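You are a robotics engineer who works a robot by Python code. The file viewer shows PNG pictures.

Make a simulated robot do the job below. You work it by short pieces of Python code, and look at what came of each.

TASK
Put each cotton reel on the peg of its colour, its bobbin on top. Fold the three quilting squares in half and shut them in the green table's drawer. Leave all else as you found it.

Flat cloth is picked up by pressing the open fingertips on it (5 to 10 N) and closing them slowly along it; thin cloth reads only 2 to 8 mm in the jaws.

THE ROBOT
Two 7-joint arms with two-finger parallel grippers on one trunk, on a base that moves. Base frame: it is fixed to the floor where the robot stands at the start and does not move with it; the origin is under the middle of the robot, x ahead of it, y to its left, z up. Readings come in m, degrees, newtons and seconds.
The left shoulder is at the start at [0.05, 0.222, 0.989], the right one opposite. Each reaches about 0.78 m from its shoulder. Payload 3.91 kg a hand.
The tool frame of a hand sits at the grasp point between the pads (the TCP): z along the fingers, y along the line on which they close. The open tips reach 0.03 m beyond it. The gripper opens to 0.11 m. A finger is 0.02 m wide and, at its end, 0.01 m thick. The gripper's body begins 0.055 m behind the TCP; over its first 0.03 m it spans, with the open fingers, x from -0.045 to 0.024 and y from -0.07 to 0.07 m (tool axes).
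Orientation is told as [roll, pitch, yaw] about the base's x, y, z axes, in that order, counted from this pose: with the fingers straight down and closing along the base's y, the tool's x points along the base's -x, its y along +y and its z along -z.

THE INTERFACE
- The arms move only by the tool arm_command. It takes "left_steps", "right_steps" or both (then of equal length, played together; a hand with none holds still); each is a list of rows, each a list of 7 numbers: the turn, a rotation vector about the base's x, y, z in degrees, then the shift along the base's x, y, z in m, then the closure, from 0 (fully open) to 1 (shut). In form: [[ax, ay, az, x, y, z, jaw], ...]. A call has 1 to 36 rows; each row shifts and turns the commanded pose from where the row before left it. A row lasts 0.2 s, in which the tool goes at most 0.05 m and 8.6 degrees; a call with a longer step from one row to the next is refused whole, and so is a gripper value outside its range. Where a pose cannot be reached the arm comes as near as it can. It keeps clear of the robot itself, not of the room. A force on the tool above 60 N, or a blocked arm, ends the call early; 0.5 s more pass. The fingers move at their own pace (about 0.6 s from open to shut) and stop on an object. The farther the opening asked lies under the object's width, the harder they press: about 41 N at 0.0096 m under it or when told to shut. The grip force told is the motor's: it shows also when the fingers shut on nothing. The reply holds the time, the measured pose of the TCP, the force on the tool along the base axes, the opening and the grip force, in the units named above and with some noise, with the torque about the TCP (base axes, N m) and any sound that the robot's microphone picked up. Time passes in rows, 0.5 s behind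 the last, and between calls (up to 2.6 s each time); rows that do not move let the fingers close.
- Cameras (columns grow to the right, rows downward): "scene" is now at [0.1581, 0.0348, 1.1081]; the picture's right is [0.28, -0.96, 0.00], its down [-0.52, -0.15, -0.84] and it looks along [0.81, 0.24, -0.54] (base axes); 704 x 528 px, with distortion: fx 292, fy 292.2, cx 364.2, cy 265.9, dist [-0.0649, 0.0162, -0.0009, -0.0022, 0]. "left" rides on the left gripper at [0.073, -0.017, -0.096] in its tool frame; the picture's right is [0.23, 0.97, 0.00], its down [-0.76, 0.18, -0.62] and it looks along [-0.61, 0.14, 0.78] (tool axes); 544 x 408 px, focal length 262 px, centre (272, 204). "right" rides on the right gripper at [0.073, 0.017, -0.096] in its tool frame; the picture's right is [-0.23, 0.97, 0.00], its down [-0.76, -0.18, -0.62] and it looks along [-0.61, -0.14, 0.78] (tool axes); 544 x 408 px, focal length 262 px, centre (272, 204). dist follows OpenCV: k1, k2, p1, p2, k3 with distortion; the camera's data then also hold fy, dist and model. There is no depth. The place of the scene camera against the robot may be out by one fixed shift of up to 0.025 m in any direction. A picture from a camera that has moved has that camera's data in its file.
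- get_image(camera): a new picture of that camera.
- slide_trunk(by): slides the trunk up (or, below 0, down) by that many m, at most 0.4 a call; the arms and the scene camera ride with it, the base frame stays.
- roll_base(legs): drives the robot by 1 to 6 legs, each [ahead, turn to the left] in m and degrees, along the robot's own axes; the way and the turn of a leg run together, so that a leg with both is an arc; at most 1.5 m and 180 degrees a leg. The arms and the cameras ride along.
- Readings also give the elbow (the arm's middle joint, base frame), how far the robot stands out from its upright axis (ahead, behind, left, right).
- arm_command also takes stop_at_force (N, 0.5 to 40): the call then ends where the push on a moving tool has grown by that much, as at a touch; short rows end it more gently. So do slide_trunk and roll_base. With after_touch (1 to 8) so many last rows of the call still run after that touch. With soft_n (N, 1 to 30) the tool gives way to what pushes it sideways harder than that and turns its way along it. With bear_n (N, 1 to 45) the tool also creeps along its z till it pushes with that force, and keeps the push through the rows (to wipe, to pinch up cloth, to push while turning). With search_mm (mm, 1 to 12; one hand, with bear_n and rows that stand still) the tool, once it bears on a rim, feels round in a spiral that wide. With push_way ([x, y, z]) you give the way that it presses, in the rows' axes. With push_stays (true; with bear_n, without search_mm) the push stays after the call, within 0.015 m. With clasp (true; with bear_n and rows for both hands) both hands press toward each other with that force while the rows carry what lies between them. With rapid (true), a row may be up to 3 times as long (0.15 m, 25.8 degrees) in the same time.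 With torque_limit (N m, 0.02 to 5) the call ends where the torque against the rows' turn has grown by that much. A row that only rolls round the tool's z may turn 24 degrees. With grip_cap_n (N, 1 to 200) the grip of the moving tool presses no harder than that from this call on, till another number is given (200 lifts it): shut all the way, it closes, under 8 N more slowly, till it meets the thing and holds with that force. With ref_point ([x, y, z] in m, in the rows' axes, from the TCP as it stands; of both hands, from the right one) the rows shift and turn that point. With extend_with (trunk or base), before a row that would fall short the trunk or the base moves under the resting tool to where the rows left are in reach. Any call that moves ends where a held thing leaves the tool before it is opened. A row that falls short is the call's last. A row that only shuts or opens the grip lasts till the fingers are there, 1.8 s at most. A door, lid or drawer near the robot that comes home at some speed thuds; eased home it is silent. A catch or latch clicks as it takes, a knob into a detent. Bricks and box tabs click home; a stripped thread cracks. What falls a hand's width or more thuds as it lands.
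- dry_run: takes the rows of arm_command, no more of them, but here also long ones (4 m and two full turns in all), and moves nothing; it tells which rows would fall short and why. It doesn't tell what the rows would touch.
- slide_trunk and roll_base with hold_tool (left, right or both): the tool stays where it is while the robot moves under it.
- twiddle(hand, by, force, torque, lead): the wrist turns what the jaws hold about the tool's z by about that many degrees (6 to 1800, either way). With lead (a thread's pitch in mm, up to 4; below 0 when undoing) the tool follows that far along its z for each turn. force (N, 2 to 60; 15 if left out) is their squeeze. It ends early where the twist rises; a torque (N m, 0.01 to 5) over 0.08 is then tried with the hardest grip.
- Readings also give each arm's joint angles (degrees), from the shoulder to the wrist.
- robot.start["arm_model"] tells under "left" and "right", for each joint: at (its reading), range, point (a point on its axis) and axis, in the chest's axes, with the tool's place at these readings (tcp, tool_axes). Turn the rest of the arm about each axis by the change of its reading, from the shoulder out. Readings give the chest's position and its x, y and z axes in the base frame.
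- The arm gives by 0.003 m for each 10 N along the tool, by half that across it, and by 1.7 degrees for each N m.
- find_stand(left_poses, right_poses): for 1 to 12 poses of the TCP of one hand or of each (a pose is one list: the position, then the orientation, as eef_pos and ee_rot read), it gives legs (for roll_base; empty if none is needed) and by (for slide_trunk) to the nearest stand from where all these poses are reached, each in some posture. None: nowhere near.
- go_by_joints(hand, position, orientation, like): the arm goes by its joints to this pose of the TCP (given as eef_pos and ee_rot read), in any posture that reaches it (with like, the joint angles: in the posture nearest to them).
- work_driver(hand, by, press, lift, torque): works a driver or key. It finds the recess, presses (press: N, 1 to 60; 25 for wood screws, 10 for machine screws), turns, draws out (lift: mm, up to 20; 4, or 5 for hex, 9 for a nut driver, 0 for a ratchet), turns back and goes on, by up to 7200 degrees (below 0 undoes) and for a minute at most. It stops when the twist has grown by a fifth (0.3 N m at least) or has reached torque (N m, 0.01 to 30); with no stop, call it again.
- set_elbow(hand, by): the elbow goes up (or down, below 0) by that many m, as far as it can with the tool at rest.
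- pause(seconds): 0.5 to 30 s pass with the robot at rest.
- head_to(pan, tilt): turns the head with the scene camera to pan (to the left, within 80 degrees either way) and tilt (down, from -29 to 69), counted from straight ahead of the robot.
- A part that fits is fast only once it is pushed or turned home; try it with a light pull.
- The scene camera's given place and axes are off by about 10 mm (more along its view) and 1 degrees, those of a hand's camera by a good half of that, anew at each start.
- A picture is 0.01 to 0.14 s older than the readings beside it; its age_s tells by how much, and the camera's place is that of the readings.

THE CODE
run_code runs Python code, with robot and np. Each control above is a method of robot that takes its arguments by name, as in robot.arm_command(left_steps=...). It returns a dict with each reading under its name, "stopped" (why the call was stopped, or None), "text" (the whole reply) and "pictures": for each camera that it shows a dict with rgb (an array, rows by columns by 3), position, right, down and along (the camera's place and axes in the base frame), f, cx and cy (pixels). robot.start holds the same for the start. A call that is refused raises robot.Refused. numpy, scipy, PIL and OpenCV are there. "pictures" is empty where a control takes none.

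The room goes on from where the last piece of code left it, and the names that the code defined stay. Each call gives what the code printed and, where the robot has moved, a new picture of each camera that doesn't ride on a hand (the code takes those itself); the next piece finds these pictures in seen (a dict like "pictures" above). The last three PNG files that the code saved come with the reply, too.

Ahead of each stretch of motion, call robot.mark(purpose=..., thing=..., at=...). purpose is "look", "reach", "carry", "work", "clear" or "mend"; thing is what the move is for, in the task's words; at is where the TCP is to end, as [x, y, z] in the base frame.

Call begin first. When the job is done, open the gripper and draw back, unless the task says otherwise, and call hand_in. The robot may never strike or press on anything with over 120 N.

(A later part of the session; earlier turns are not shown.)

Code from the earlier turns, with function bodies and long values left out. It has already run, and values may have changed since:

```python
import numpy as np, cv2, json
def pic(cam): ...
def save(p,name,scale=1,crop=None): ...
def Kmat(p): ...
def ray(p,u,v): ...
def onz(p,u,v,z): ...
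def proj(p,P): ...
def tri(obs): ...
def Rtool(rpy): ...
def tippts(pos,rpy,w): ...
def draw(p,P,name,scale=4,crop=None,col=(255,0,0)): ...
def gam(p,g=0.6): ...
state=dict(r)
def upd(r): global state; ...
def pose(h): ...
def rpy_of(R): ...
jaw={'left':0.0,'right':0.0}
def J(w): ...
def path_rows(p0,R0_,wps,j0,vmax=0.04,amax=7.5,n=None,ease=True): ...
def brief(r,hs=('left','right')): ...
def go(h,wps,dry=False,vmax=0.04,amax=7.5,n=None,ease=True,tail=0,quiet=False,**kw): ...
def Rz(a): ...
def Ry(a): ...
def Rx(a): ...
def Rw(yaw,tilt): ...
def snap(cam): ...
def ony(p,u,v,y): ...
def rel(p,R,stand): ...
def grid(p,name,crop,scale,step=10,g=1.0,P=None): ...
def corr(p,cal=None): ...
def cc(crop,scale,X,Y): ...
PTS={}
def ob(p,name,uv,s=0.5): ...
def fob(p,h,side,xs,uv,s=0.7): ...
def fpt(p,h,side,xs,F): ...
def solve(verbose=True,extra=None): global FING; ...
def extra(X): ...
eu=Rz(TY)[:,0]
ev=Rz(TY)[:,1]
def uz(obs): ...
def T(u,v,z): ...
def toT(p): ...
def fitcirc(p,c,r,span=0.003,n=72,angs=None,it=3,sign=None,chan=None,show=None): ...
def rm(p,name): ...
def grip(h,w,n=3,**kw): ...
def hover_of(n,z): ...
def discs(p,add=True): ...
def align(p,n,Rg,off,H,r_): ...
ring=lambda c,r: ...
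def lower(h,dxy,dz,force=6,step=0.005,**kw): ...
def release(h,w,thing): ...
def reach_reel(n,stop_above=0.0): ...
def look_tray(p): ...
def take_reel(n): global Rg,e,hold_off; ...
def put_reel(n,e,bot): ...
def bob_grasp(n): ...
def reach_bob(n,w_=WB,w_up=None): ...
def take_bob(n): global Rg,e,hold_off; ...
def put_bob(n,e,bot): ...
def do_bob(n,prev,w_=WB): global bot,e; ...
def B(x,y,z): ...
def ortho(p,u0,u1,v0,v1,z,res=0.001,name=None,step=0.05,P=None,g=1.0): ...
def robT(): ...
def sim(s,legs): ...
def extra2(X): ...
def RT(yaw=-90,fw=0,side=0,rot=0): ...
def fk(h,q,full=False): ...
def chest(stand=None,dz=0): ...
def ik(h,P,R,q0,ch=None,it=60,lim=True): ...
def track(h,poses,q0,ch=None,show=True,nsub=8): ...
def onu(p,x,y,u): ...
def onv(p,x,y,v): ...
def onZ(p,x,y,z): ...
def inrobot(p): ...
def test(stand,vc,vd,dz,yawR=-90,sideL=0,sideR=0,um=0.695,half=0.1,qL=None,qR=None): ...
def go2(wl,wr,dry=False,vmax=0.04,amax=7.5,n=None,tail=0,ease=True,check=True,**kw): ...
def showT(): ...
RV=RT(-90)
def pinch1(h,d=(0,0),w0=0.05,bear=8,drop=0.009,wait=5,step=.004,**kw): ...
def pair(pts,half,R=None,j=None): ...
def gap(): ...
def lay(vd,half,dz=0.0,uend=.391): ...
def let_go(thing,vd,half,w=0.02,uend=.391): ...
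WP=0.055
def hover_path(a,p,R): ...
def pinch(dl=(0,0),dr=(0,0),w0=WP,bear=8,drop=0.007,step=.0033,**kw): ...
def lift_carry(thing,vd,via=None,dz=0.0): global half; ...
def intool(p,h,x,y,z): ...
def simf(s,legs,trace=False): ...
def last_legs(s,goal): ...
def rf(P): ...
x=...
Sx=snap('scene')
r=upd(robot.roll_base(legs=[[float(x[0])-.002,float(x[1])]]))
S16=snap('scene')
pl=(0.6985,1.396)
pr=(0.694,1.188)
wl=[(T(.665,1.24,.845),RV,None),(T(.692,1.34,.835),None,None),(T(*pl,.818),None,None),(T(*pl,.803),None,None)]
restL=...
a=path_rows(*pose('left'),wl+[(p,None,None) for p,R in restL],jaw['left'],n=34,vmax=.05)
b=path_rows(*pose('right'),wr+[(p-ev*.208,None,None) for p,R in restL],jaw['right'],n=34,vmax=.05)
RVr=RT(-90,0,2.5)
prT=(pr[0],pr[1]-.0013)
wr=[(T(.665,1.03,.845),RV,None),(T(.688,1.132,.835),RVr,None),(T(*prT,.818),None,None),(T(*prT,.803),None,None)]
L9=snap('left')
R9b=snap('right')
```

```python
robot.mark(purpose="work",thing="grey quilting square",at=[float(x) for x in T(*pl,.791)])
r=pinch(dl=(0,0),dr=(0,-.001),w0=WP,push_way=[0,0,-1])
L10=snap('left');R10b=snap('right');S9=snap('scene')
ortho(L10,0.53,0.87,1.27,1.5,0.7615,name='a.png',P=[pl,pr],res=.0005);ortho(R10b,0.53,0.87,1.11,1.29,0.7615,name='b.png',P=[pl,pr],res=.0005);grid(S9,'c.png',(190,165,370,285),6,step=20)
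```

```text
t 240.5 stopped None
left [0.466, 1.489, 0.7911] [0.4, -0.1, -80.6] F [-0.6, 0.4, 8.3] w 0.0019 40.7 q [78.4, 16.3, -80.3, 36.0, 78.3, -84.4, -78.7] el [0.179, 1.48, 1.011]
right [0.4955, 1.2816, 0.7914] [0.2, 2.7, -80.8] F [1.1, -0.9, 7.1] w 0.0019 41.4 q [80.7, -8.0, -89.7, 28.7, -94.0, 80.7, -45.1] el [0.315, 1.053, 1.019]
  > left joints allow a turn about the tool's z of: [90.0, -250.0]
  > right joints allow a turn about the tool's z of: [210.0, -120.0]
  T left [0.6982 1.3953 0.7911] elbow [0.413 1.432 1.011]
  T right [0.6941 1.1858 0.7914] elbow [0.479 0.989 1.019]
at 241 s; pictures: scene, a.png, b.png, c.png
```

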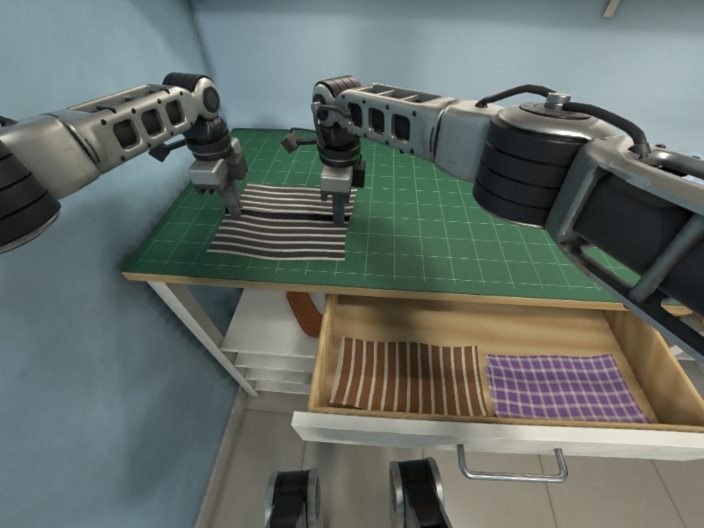

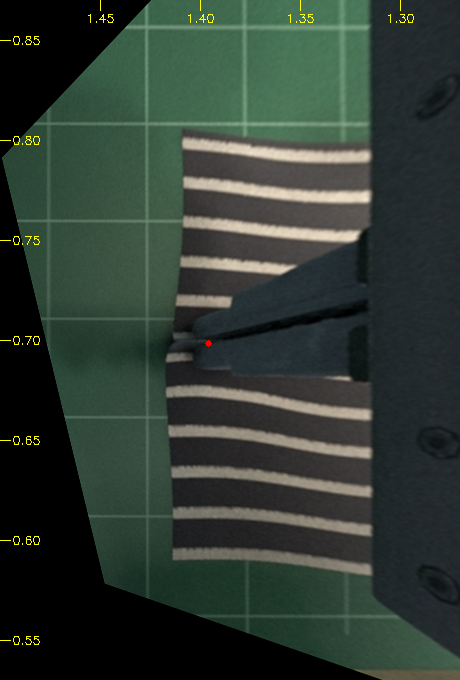

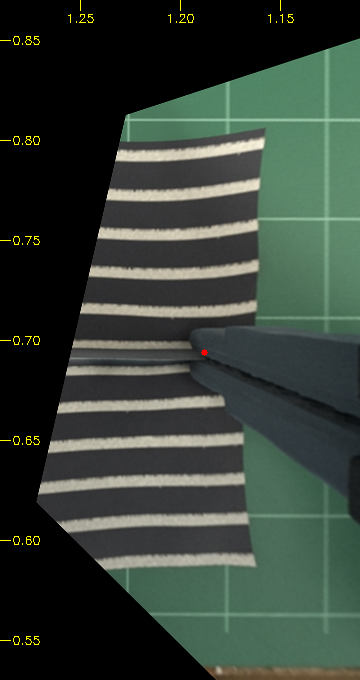

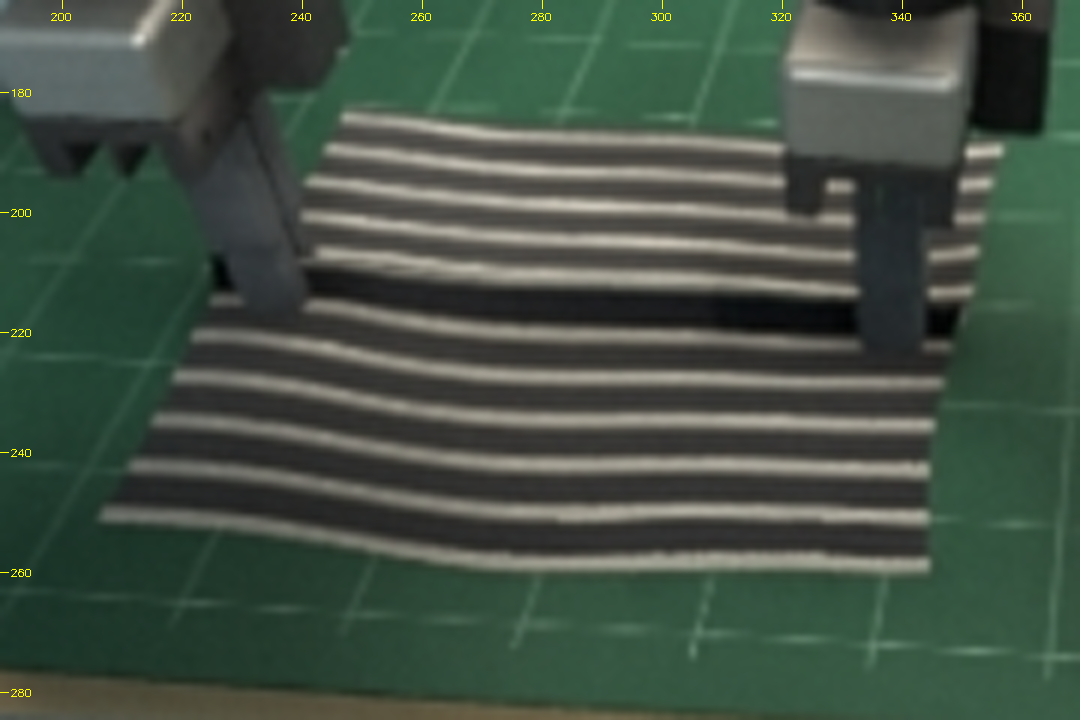

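```python
a=toT(pose('left')[0]);b=toT(pose('right')[0]);half=(a[1]-b[1]-.0013)/2;vc=a[1]-half;vd=1.04
robot.mark(purpose="work",thing="grey quilting square",at=[float(x) for x in T(.692,vc+half-.012,.915)])
wl,wr=pair([(.695,vc-.002,.89),(.692,vc-.012,.915)],half,RV,1.0)
go2([(T(a[0],a[1],.85),None,1.0)]+wl,[(T(b[0],b[1],.85),None,1.0)]+wr,vmax=.018)
Sh=snap('scene');grid(Sh,'c.png',(160,100,400,260),4,step=20)
if min(state['left_gripper_width'],state['right_gripper_width'])>.001:
    robot.mark(purpose="carry",thing="grey quilting square",at=[float(x) for x in T(.405,vd+half,.698)])
    go2(*pair([(.68,1.2,.924),(.635,1.10,.924),(.55,vd+.005,.922),(.512,vd,.895),(.513,vd,.84),(.515,vd,.80)],half,RV,1.0),vmax=.026,tail=2)
    S12=snap('scene');L13=snap('left');grid(L13,'a.png',(150,40,400,240),4,g=.7,step=20);grid(S12,'b.png',(300,250,520,420),5,step=20)
```

```text
t 242.8 stopped None
left [0.4622, 1.477, 0.9109] [-0.2, -0.1, -81.0] F [-0.4, 1.8, -1.5] w 0.0019 41.0 q [88.4, 18.8, -75.9, 44.2, 79.3, -98.5, -74.0] el [0.177, 1.493, 1.063]
right [0.4951, 1.2708, 0.9091] [-0.2, -0.3, -80.9] F [2.9, -2.7, 0.3] w 0.0019 41.1 q [92.7, -4.9, -87.1, 35.5, -90.7, 94.1, -41.3] el [0.326, 1.039, 1.081]
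  > left joints allow a turn about the tool's z of: [90.0, -250.0]
  > right joints allow a turn about the tool's z of: [210.0, -130.0]
  T left [0.6925 1.384  0.9109] elbow [0.414 1.445 1.063]
  T right [0.692  1.1752 0.9091] elbow [0.488 0.973 1.081]
t 247.3 stopped None
left [0.3247, 1.2115, 0.7992] [-0.2, -0.1, -81.0] F [-0.1, 1.1, 0.6] w 0.0019 40.9 q [76.3, 13.1, -88.5, 95.2, 76.7, -89.5, -16.4] el [0.184, 1.464, 0.996]
right [0.3582, 1.0061, 0.7999] [-0.1, 0.2, -80.9] F [1.5, -3.1, -0.2] w 0.0019 41.2 q [78.0, 58.4, -91.7, 120.7, -101.4, 82.8, -18.6] el [0.292, 0.727, 1.029]
  > left joints allow a turn about the tool's z of: [150.0, -200.0]
  > right joints allow a turn about the tool's z of: [190.0, -150.0]
  > the trunk leant on something, up to 15 N
  T left [0.5143 1.144  0.7992] elbow [0.416 1.416 0.996]
  T right [0.5145 0.9358 0.7999] elbow [0.405 0.671 1.029]
at 247 s; pictures: scene, c.png, a.png, b.png
```

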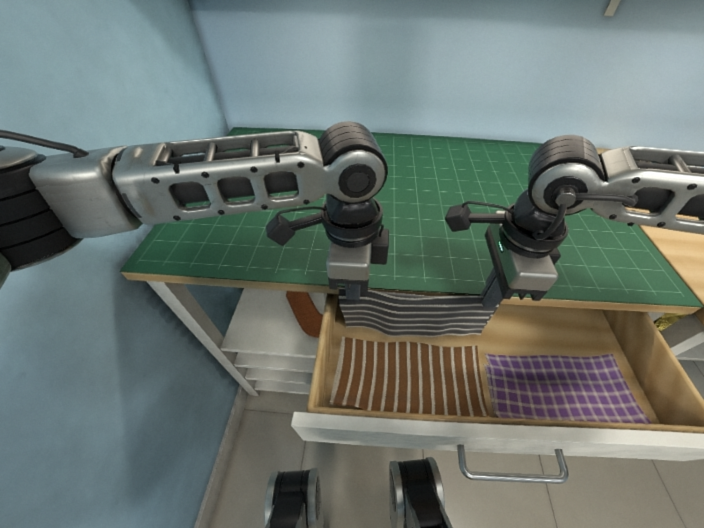

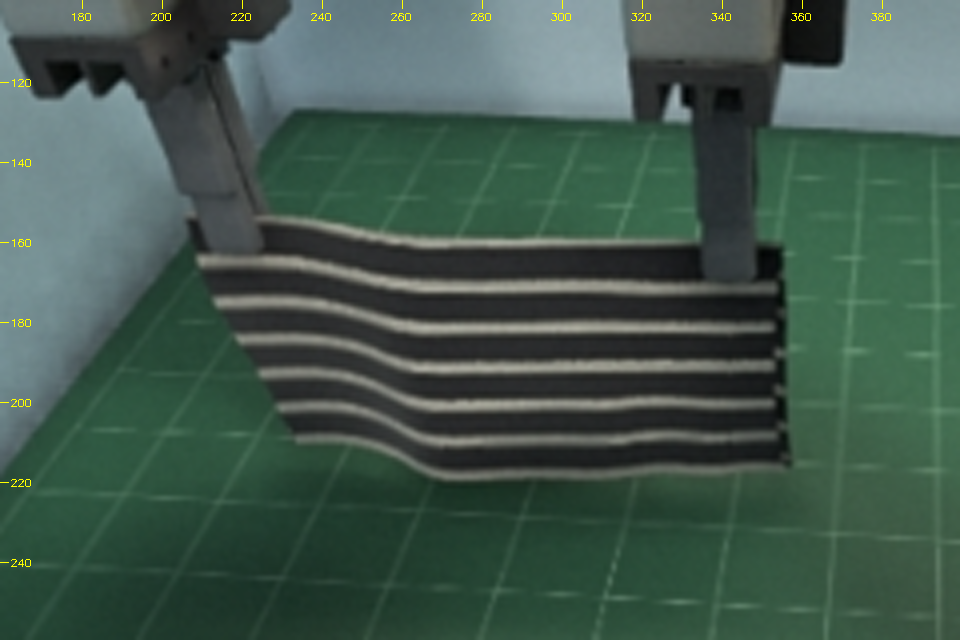

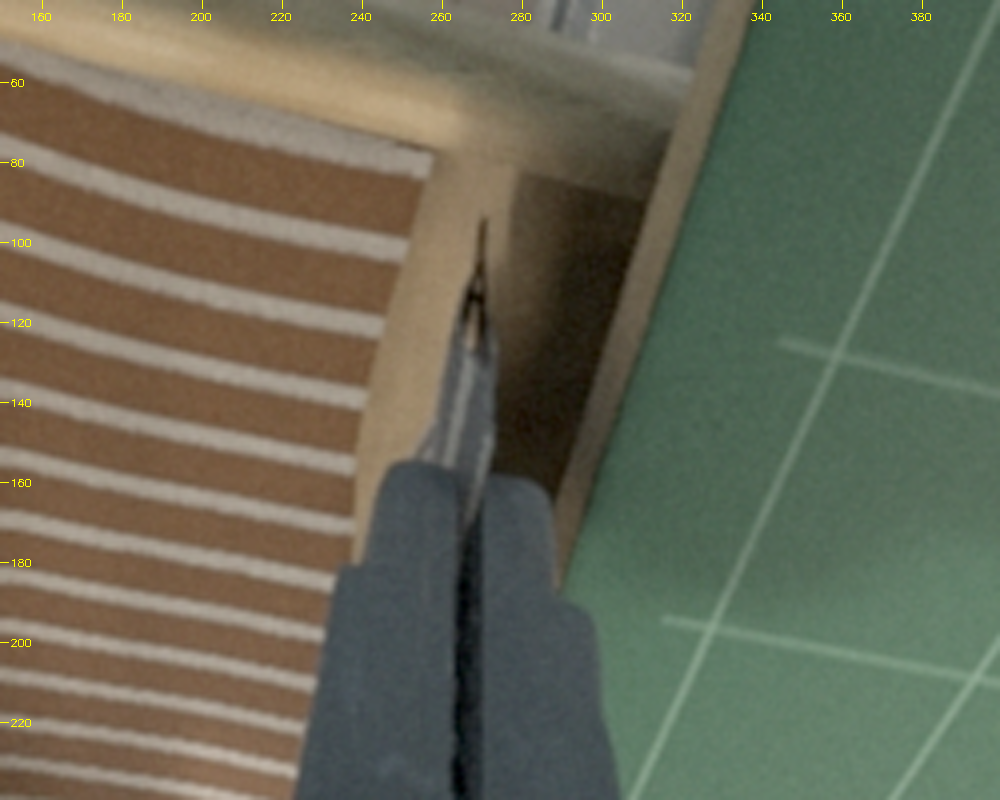

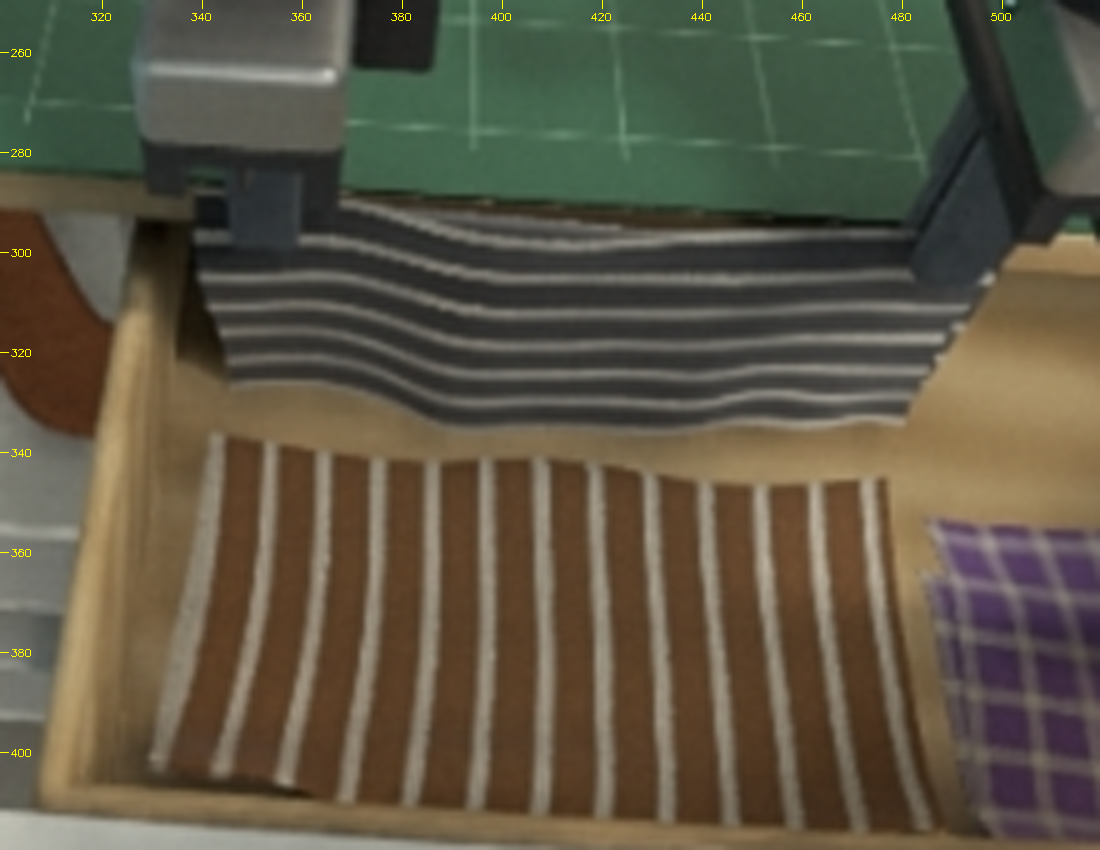

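```python
print(state['chest position'],robT(),'panel',onZ(S16,291.5,424.5,.7334),onZ(S12,291.5,424,.7334))
robot.mark(purpose="mend",thing="clear of the open drawer",at=[float(x) for x in pose('left')[0]])
r=upd(robot.roll_base(legs=[[-0.03,0]],hold_tool='both'));brief(r);showT();print(robT(),state['chest position'])
if r['stopped'] is None:
    robot.mark(purpose="carry",thing="grey quilting square",at=[float(x) for x in T(.403,vd+half,.697)])
    r=go2(*pair([(.513,vd,.783),(.494,vd,.773),(.466,vd,.755),(.433,vd,.724),(.411,vd,.703),(.403,vd,.697)],half,RV,1.0),vmax=.012,tail=1)
    S13=snap('scene');L14=snap('left');R14=snap('right');save(gam(L14,.7),'a.png',2);save(gam(R14,.7),'b.png',2)
```

```text
[-0.056, 1.1056, 1.0654] [0.1216 1.1003 8.1621] panel [0.3307 1.2066 0.7334] [0.3315 1.2066 0.7334]
t 248.7 stopped None
left [0.3251, 1.2114, 0.799] [-0.2, -0.1, -81.0] F [-1.4, 0.3, -0.3] w 0.0019 41.0 q [76.7, 11.5, -87.7, 87.6, 77.2, -89.0, -22.4] el [0.159, 1.447, 0.998]
right [0.3583, 1.0062, 0.8005] [-0.1, 0.2, -80.9] F [1.9, -0.3, -1.9] w 0.0019 40.7 q [78.4, 55.0, -90.8, 113.6, -100.1, 83.1, -22.5] el [0.273, 0.732, 1.028]
  T left [0.5147 1.1438 0.799 ] elbow [0.388 1.403 0.998]
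  T right [0.5147 0.9359 0.8005] elbow [0.387 0.679 1.028]
[0.0914 1.096  8.1621] [-0.0851, 1.0965, 1.0654]
t 252.1 stopped None
left [0.2148, 1.194, 0.6974] [-0.2, -0.1, -81.0] F [0.6, 0.1, 2.1] w 0.0019 41.4 q [64.7, 16.5, -98.8, 105.3, 62.3, -81.8, -5.7] el [0.126, 1.464, 0.937]
right [0.2482, 0.9886, 0.6972] [0.0, 0.2, -80.9] F [1.6, -1.4, -0.1] w 0.0019 40.4 q [61.9, 57.9, -100.0, 127.3, -123.5, 73.4, -6.0] el [0.247, 0.714, 0.979]
  > left joints allow a turn about the tool's z of: [170.0, -220.0]
  > right joints allow a turn about the tool's z of: [230.0, -180.0]
  T left [0.403  1.1443 0.6974] elbow [0.359 1.425 0.937]
  T right [0.4032 0.9362 0.6972] elbow [0.358 0.665 0.979]
at 252 s; pictures: scene, a.png, b.png
```

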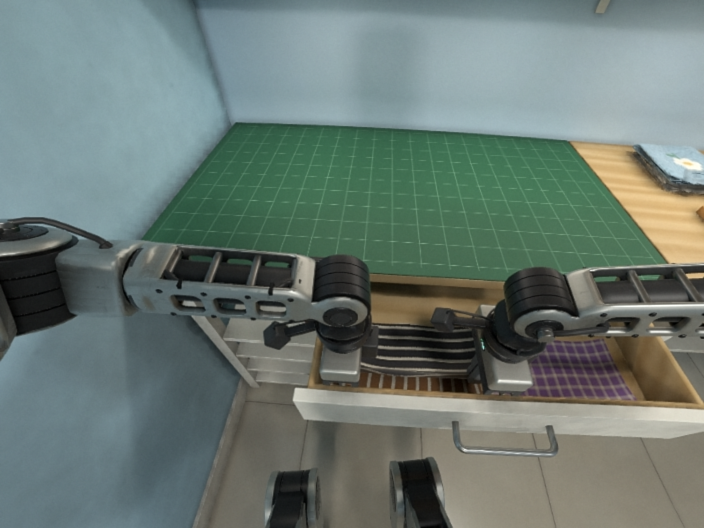

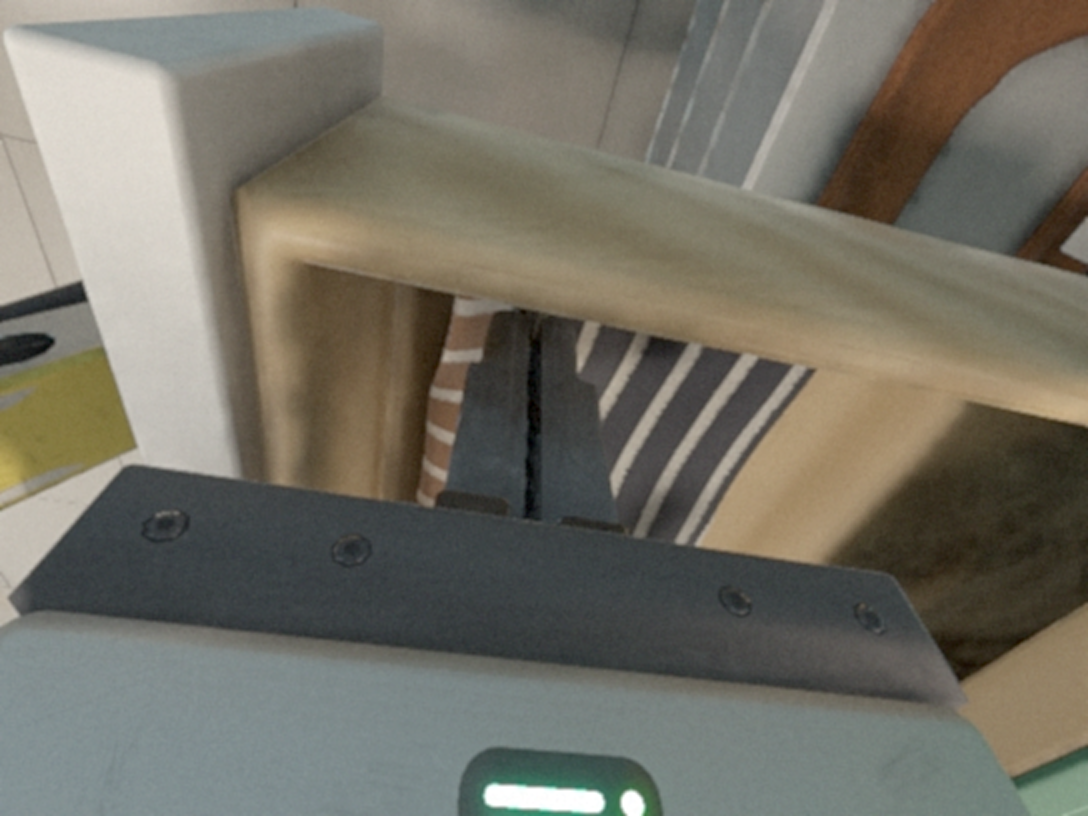

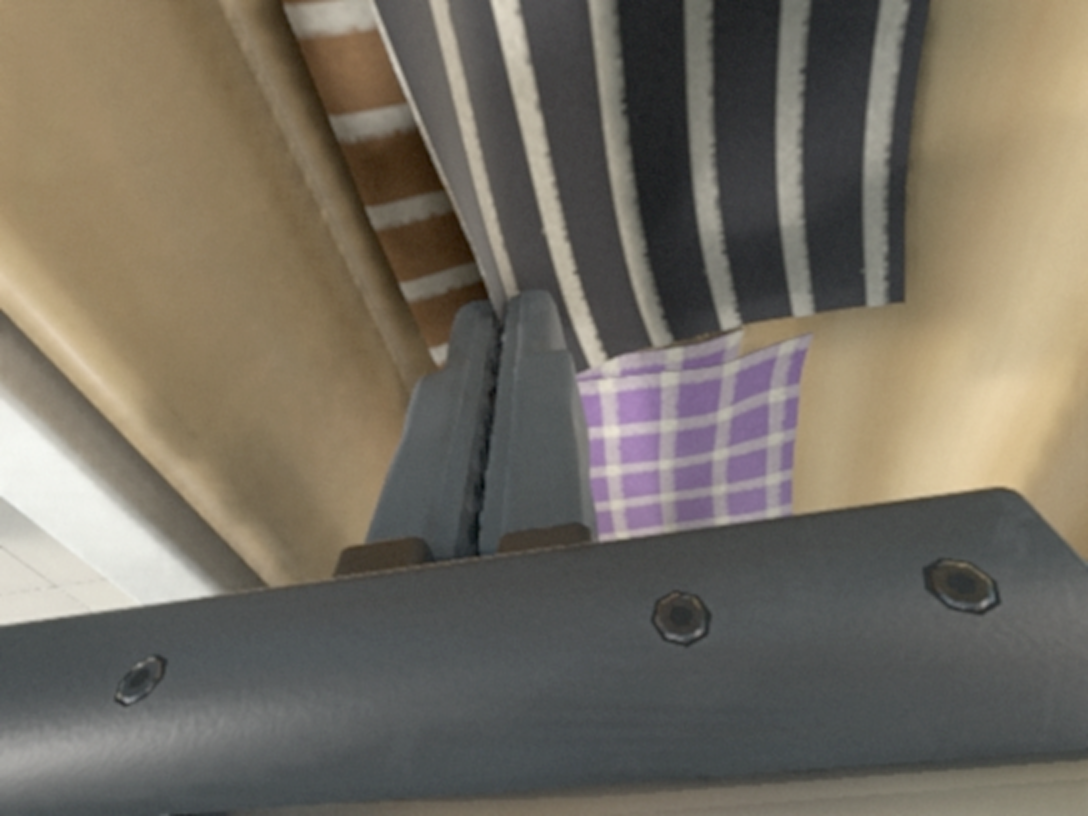

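```python
let_go('grey quilting square',vd,half,uend=.403)
S14=snap('scene');L15=snap('left');R15=snap('right')
ortho(L15,0.33,0.56,0.95,1.22,0.655,name='a.png',res=.0005,g=.7);ortho(R15,0.33,0.56,0.75,1.05,0.655,name='b.png',res=.0005,g=.7);ortho(S14,0.3,0.6,0.6,1.22,0.653,name='c.png',res=.0005,g=.8)
```

```text
t 254.6 stopped None
left [0.2344, 1.1973, 0.8] [0.3, 0.0, -80.5] F [-0.7, 1.3, 0.5] w 0.0198 0.1 q [74.0, 16.9, -88.9, 110.2, 74.0, -91.8, -5.0] el [0.143, 1.471, 0.986]
right [0.2677, 0.9917, 0.8005] [0.0, -0.3, -81.0] F [2.3, -1.5, -1.4] w 0.0198 0.0 q [75.0, 61.1, -91.5, 133.7, -105.4, 84.8, -8.3] el [0.252, 0.706, 1.023]
  > left joints allow a turn about the tool's z of: [170.0, -180.0]
  > right joints allow a turn about the tool's z of: [180.0, -160.0]
  T left [0.4229 1.1444 0.8   ] elbow [0.376 1.429 0.986]
  T right [0.4229 0.9361 0.8005] elbow [0.362 0.657 1.023]
at 255 s; pictures: scene, a.png, b.png, c.png
```

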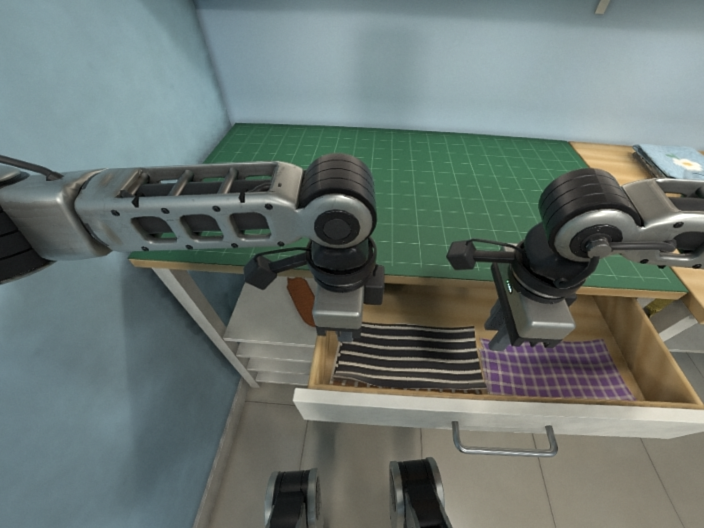

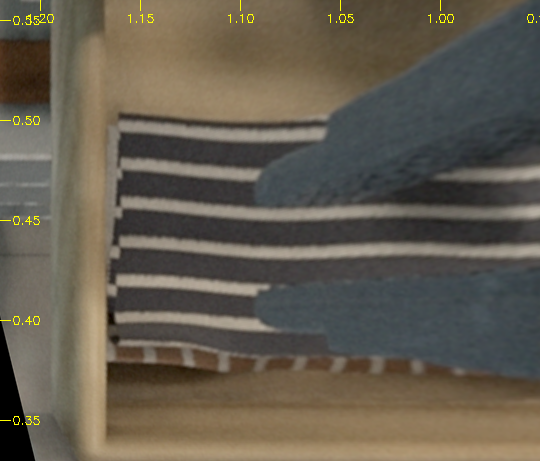

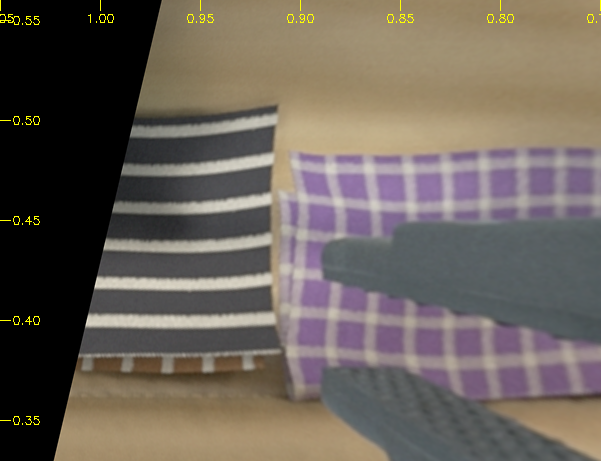

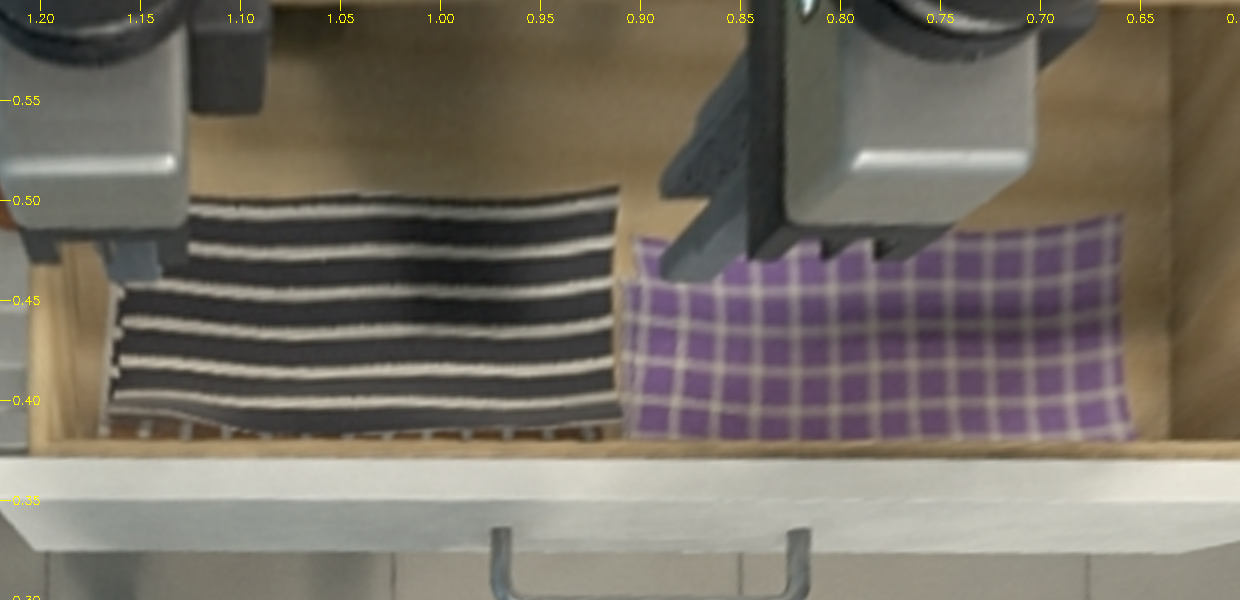

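```python
s=robT()
for back,fw in[(-.17,35),(-.17,45),(-.2,40)]:
    st_=simf(s,[[back,-6]]);ch=chest(st_,state['chest position'][2]-.9882);R_=RT(-90,fw)
    off=R_@np.array([0,.010,.029]);print(back,fw,st_)
    track('right',[(T(.315,.91,.70)-off,R_),(T(.43,.91,.70)-off,R_),(T(.55,.91,.70)-off,R_)],state['right_joint angles'],ch)
```

```text
-0.17 35 [-0.0779  1.0807  2.1621]
   [0.29  0.91  0.718] [  95.   36. -144.  130. -161.   67.   37.] err 0.0056 elbow [0.23 0.7  1.07]
   [0.405 0.91  0.718] [  99.   32. -143.  109. -150.   48.   26.] err 0.0021 elbow [0.24 0.72 1.09]
   [0.525 0.91  0.718] [  97.   21. -144.   79. -126.   29.    6.] err 0.0000 elbow [0.27 0.78 1.08]
-0.17 45 [-0.0779  1.0807  2.1621]
   [0.287 0.91  0.713] [  92.   27. -144.  129. -161.   79.   44.] err 0.0355 elbow [0.26 0.74 1.06]
   [0.402 0.91  0.713] [  96.   29. -144.  110. -161.   57.   37.] err 0.0329 elbow [0.25 0.74 1.08]
   [0.522 0.91  0.713] [  92.   24. -140.   83. -153.   37.   25.] err 0.0096 elbow [0.26 0.76 1.06]
-0.2 40 [-0.1078  1.078   2.1621]
   [0.289 0.91  0.716] [  95.   32. -144.  125. -161.   67.   39.] err 0.0139 elbow [0.21 0.72 1.07]
   [0.404 0.91  0.716] [  97.   29. -143.  104. -155.   47.   31.] err 0.0108 elbow [0.22 0.73 1.08]
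   [0.524 0.91  0.716] [  94.   18. -144.   72. -132.   28.   11.] err 0.0000 elbow [0.24 0.79 1.07]
at 255 s; pictures: none, as the robot has not moved
```

```python
for back,fw in[(-.15,22),(-.15,15),(-.18,22)]:
    st_=simf(s,[[back,0]]);ch=chest(st_,state['chest position'][2]-.9882);R_=RT(-90,fw)
    off=R_@np.array([0,.0115+.005,.022]);print(back,fw,st_)
    track('right',[(T(.28,.91,.678)-off,R_),(T(.40,.91,.678)-off,R_),(T(.515,.91,.678)-off,R_)],state['right_joint angles'],ch)
    tc=T(.5113,.91,.678)-off;print('  body far corners',[toT(tc+R_@np.array([0,.057,z])).round(3) for z in(-.055,-.085)])
```

```text
-0.15 22 [-0.0572  1.0747  8.1621]
   [0.256 0.91  0.692] [  55.   59. -107.  135. -160.   76.   10.] err 0.0000 elbow [0.19 0.64 0.96]
   [0.376 0.91  0.692] [  64.   55. -101.  115. -142.   65.   -5.] err 0.0000 elbow [0.22 0.66 0.98]
   [0.491 0.91  0.692] [  69.   44.  -98.   89. -127.   57.  -23.] err 0.0000 elbow [0.26 0.7  0.98]
  body far corners [array([0.52 , 0.91 , 0.765]), array([0.509, 0.91 , 0.792])]
-0.15 15 [-0.0572  1.0747  8.1621]
   [0.258 0.91  0.695] [  58.   60. -104.  134. -147.   74.    5.] err 0.0000 elbow [0.2  0.64 0.97]
   [0.378 0.91  0.695] [  66.   54.  -99.  112. -131.   66.  -12.] err 0.0000 elbow [0.23 0.66 0.99]
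   [0.493 0.91  0.695] [  70.   42.  -96.   84. -117.   61.  -32.] err 0.0000 elbow [0.27 0.71 0.98]
  body far corners [array([0.53 , 0.91 , 0.763]), array([0.523, 0.91 , 0.792])]
-0.18 22 [-0.0869  1.0705  8.1621]
   [0.256 0.91  0.692] [  58.   58. -104.  131. -155.   74.    7.] err 0.0000 elbow [0.17 0.64 0.97]
   [0.376 0.91  0.692] [  66.   52. -100.  109. -138.   64.   -9.] err 0.0000 elbow [0.2  0.66 0.98]
   [0.491 0.91  0.692] [  70.   40.  -97.   81. -124.   56.  -28.] err 0.0000 elbow [0.24 0.71 0.98]
  body far corners [array([0.52 , 0.91 , 0.765]), array([0.509, 0.91 , 0.792])]
at 255 s; pictures: none, as the robot has not moved
```

```python
def pushpose(ub,fw):
    R_=RT(-90,fw);return T(ub,.91,.678)-R_@np.array([0,.021,.010]),R_
pA,RA=pushpose(.283,20);pB,RB=pushpose(.492,26);pC,RC=pushpose(.525,26)
robot.mark(purpose="reach",thing="green table's drawer handle",at=[float(x) for x in pA])
r=upd(robot.roll_base(legs=[[-0.17,0]]));brief(r,());print(robT());showT()
w1=[(pA+[0,0,.045]-eu*.004,RA,1.0),(pA,None,None)]
go('right',w1+[(pB,RB,None),(pC,RC,None)],dry=True,vmax=.025)
print([toT(pC+RC@np.array([0,.057,z])).round(3) for z in(-.055,-.085)])
```

```text
t 256.2 stopped None
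[-0.0771  1.0718  8.1621]
  T left [0.2545 1.12   0.7997] elbow [0.207 1.405 0.986]
  T right [0.2546 0.9116 0.8001] elbow [0.194 0.632 1.023]
16 every row is in reach
[array([0.529, 0.91 , 0.752]), array([0.516, 0.91 , 0.779])]
at 256 s; pictures: scene
```

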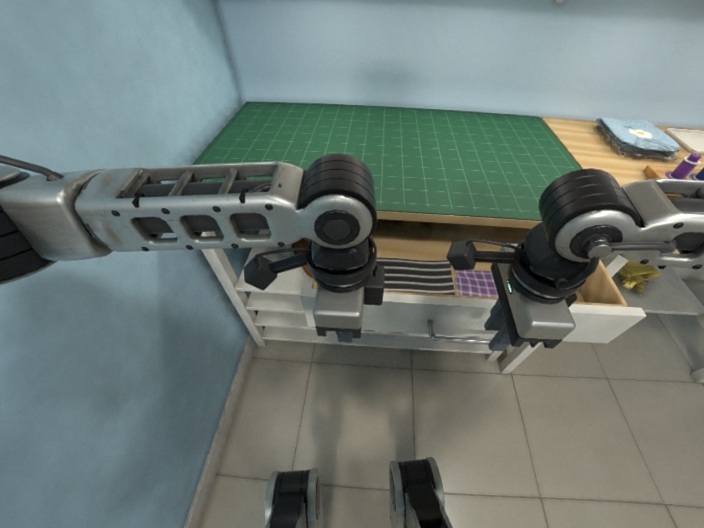

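```python
go('right',w1,vmax=.025)
robot.mark(purpose="work",thing="green table's drawer",at=[float(x) for x in pushpose(.5113,26)[0]])
pM,RM=pushpose(.303,20.5)
go('right',[(pM,RM,None)],vmax=.008,ease=False,quiet=True)
r=go('right',[(pB,RB,None)],vmax=.018)
Smid=snap('scene');Rmid=snap('right')
r=upd(robot.arm_command(right_steps=[[0,0,0,*map(float,eu*.0035),1.0]]*9,stop_at_force=9));brief(r,('right',));showT()
print('bar estimate',toT(pose('right')[0]+RB@np.array([0,.021,.010])))
Rend=snap('right');save(gam(Rend,.7),'a.png',2)
```

```text
t 258.6 stopped None
right [0.1113, 0.94, 0.6807] [19.9, -0.2, -80.5] F [1.4, 1.0, 0.0] w 0.0 31.8 q [55.7, 57.5, -103.5, 129.4, -154.0, 72.9, 5.8] el [0.074, 0.662, 0.963]
  > right joints allow a turn about the tool's z of: [200.0, -200.0]
t 262.4 stopped None
right [0.3176, 0.9731, 0.6773] [25.9, -0.3, -81.0] F [-1.7, -0.7, -4.0] w 0.0 31.4 q [66.5, 44.0, -98.5, 89.7, -135.6, 55.3, -17.0] el [0.122, 0.727, 0.972]
  > right joints allow a turn about the tool's z of: [230.0, -180.0]
t 265.0 stopped stopped in row 9 (right hand): the force on the tool changed by as much as was asked; the commanded pose now lies on the row's line, as far along as the tool got
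right [0.344, 0.9774, 0.6773] [26.0, -0.3, -81.1] F [-1.0, -2.8, -3.6] w 0.0 31.4 q [67.1, 41.0, -97.6, 82.6, -132.1, 53.3, -21.8] el [0.128, 0.741, 0.971]
  > right joints allow a turn about the tool's z of: [230.0, -170.0]
  > heard: thud
  > stopped in row 9 (right hand): the force on the tool changed by as much as was asked; the commanded pose now lies on the row's line, as far along as the tool got
  T left [0.2539 1.12   0.7997] elbow [0.207 1.405 0.986]
  T right [0.4959 0.9098 0.6773] elbow [0.245 0.711 0.971]
bar estimate [0.5192 0.9098 0.6775]
at 265 s; pictures: scene, a.png
```

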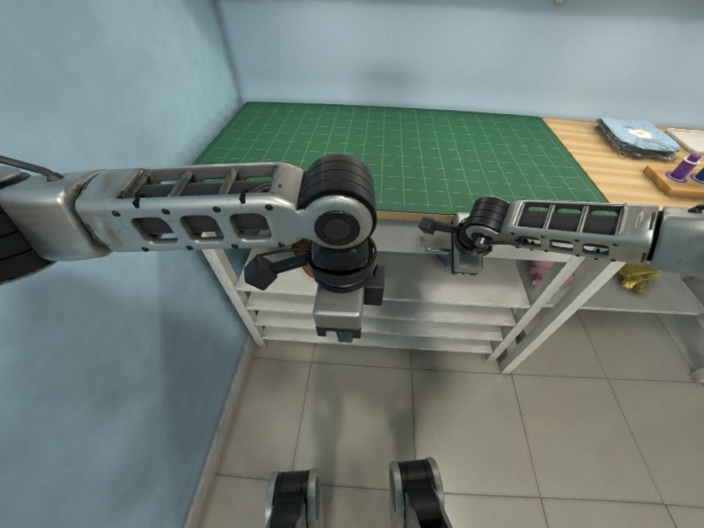

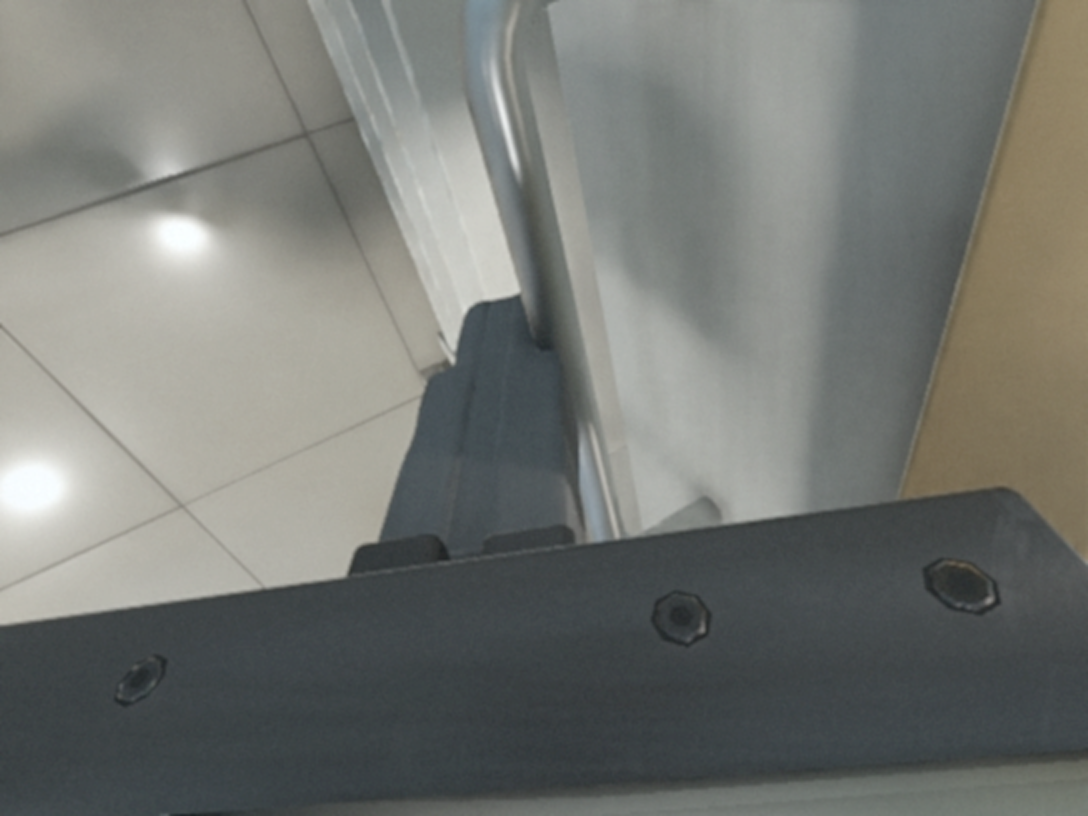

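```python
robot.mark(purpose="clear",thing="green table's drawer",at=[float(x) for x in T(.29,.83,.85)])
p0,_=pose('right')
go('right',[(p0-eu*.05,None,None),(T(.40,.905,.72),None,J(.04))],vmax=.025)
Rf=snap('right')
a=toT(pose('left')[0])
go2([(T(a[0]+.005,a[1],.83),None,J(.06)),(T(a[0]+.01,a[1]+.005,.86),None,0.0)],[(T(.34,.87,.79),RT(-90,12),J(.07)),(T(.29,.82,.86),RV,0.0)])
Sf=snap('scene')
grid(corr(Rf),'a.png',(0,0,544,300),2,step=50,P=[PTS[k] for k in('postL','postR','barL','barR')],g=.7)
grid(corr(Sf),'b.png',(280,190,600,290),4,step=20,P=[PTS[k] for k in('postL','postR','barL','barR','drBL')])
```

```text
t 267.2 stopped None
right [0.2497, 0.9578, 0.7199] [26.2, -0.2, -80.8] F [1.9, -0.4, 0.5] w 0.04 0.0 q [66.8, 54.1, -97.2, 111.8, -140.6, 65.2, -9.2] el [0.101, 0.682, 0.989]
  > right joints allow a turn about the tool's z of: [220.0, -190.0]
t 269.1 stopped None
left [0.0802, 1.1533, 0.8602] [0.4, -0.2, -80.6] F [-1.2, 2.4, -0.2] w 0.1098 0.0 q [79.5, 17.4, -82.6, 110.7, 81.7, -97.2, -5.8] el [-0.015, 1.425, 1.016]
right [0.1547, 0.8555, 0.8606] [0.1, 0.0, -80.7] F [3.6, -2.0, 0.2] w 0.1101 0.1 q [82.5, 78.7, -85.4, 128.9, -92.9, 88.7, -31.7] el [0.026, 0.597, 1.058]
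  > left joints allow a turn about the tool's z of: [160.0, -180.0]
  > right joints allow a turn about the tool's z of: [200.0, -140.0]
  T left [0.2637 1.1256 0.8602] elbow [0.213 1.409 1.016]
  T right [0.2896 0.8197 0.8606] elbow [0.121 0.585 1.058]
at 269 s; pictures: scene, a.png, b.png
```

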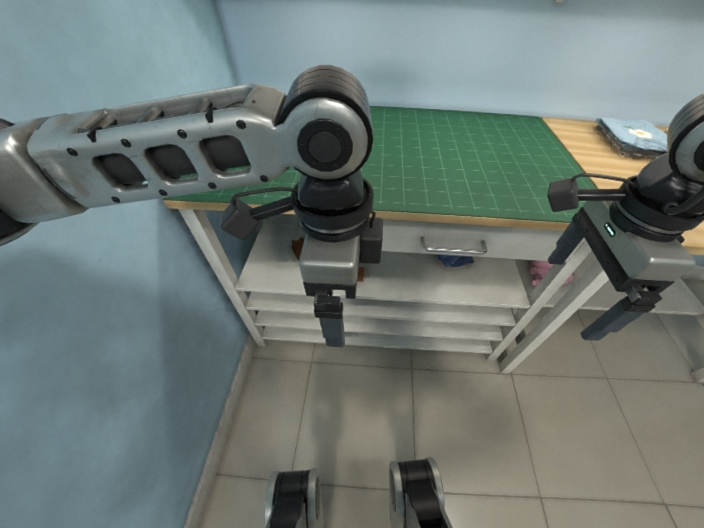

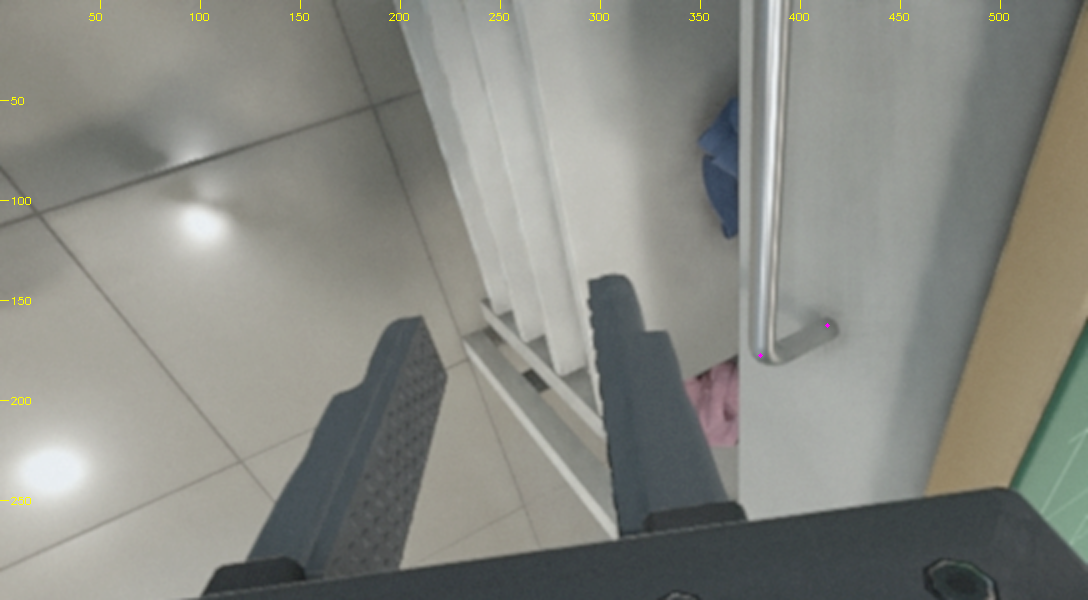

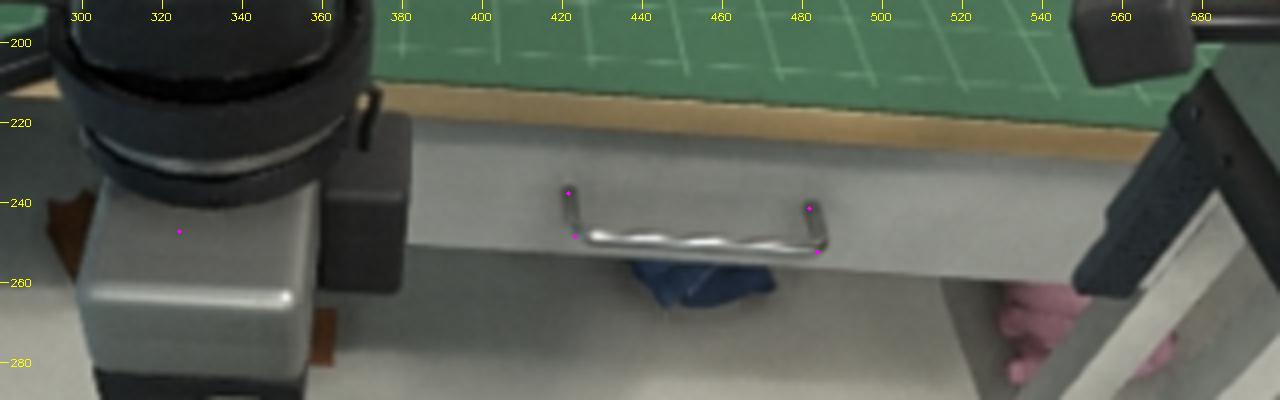

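Request:
hand_in()

```text
Handed in.
```

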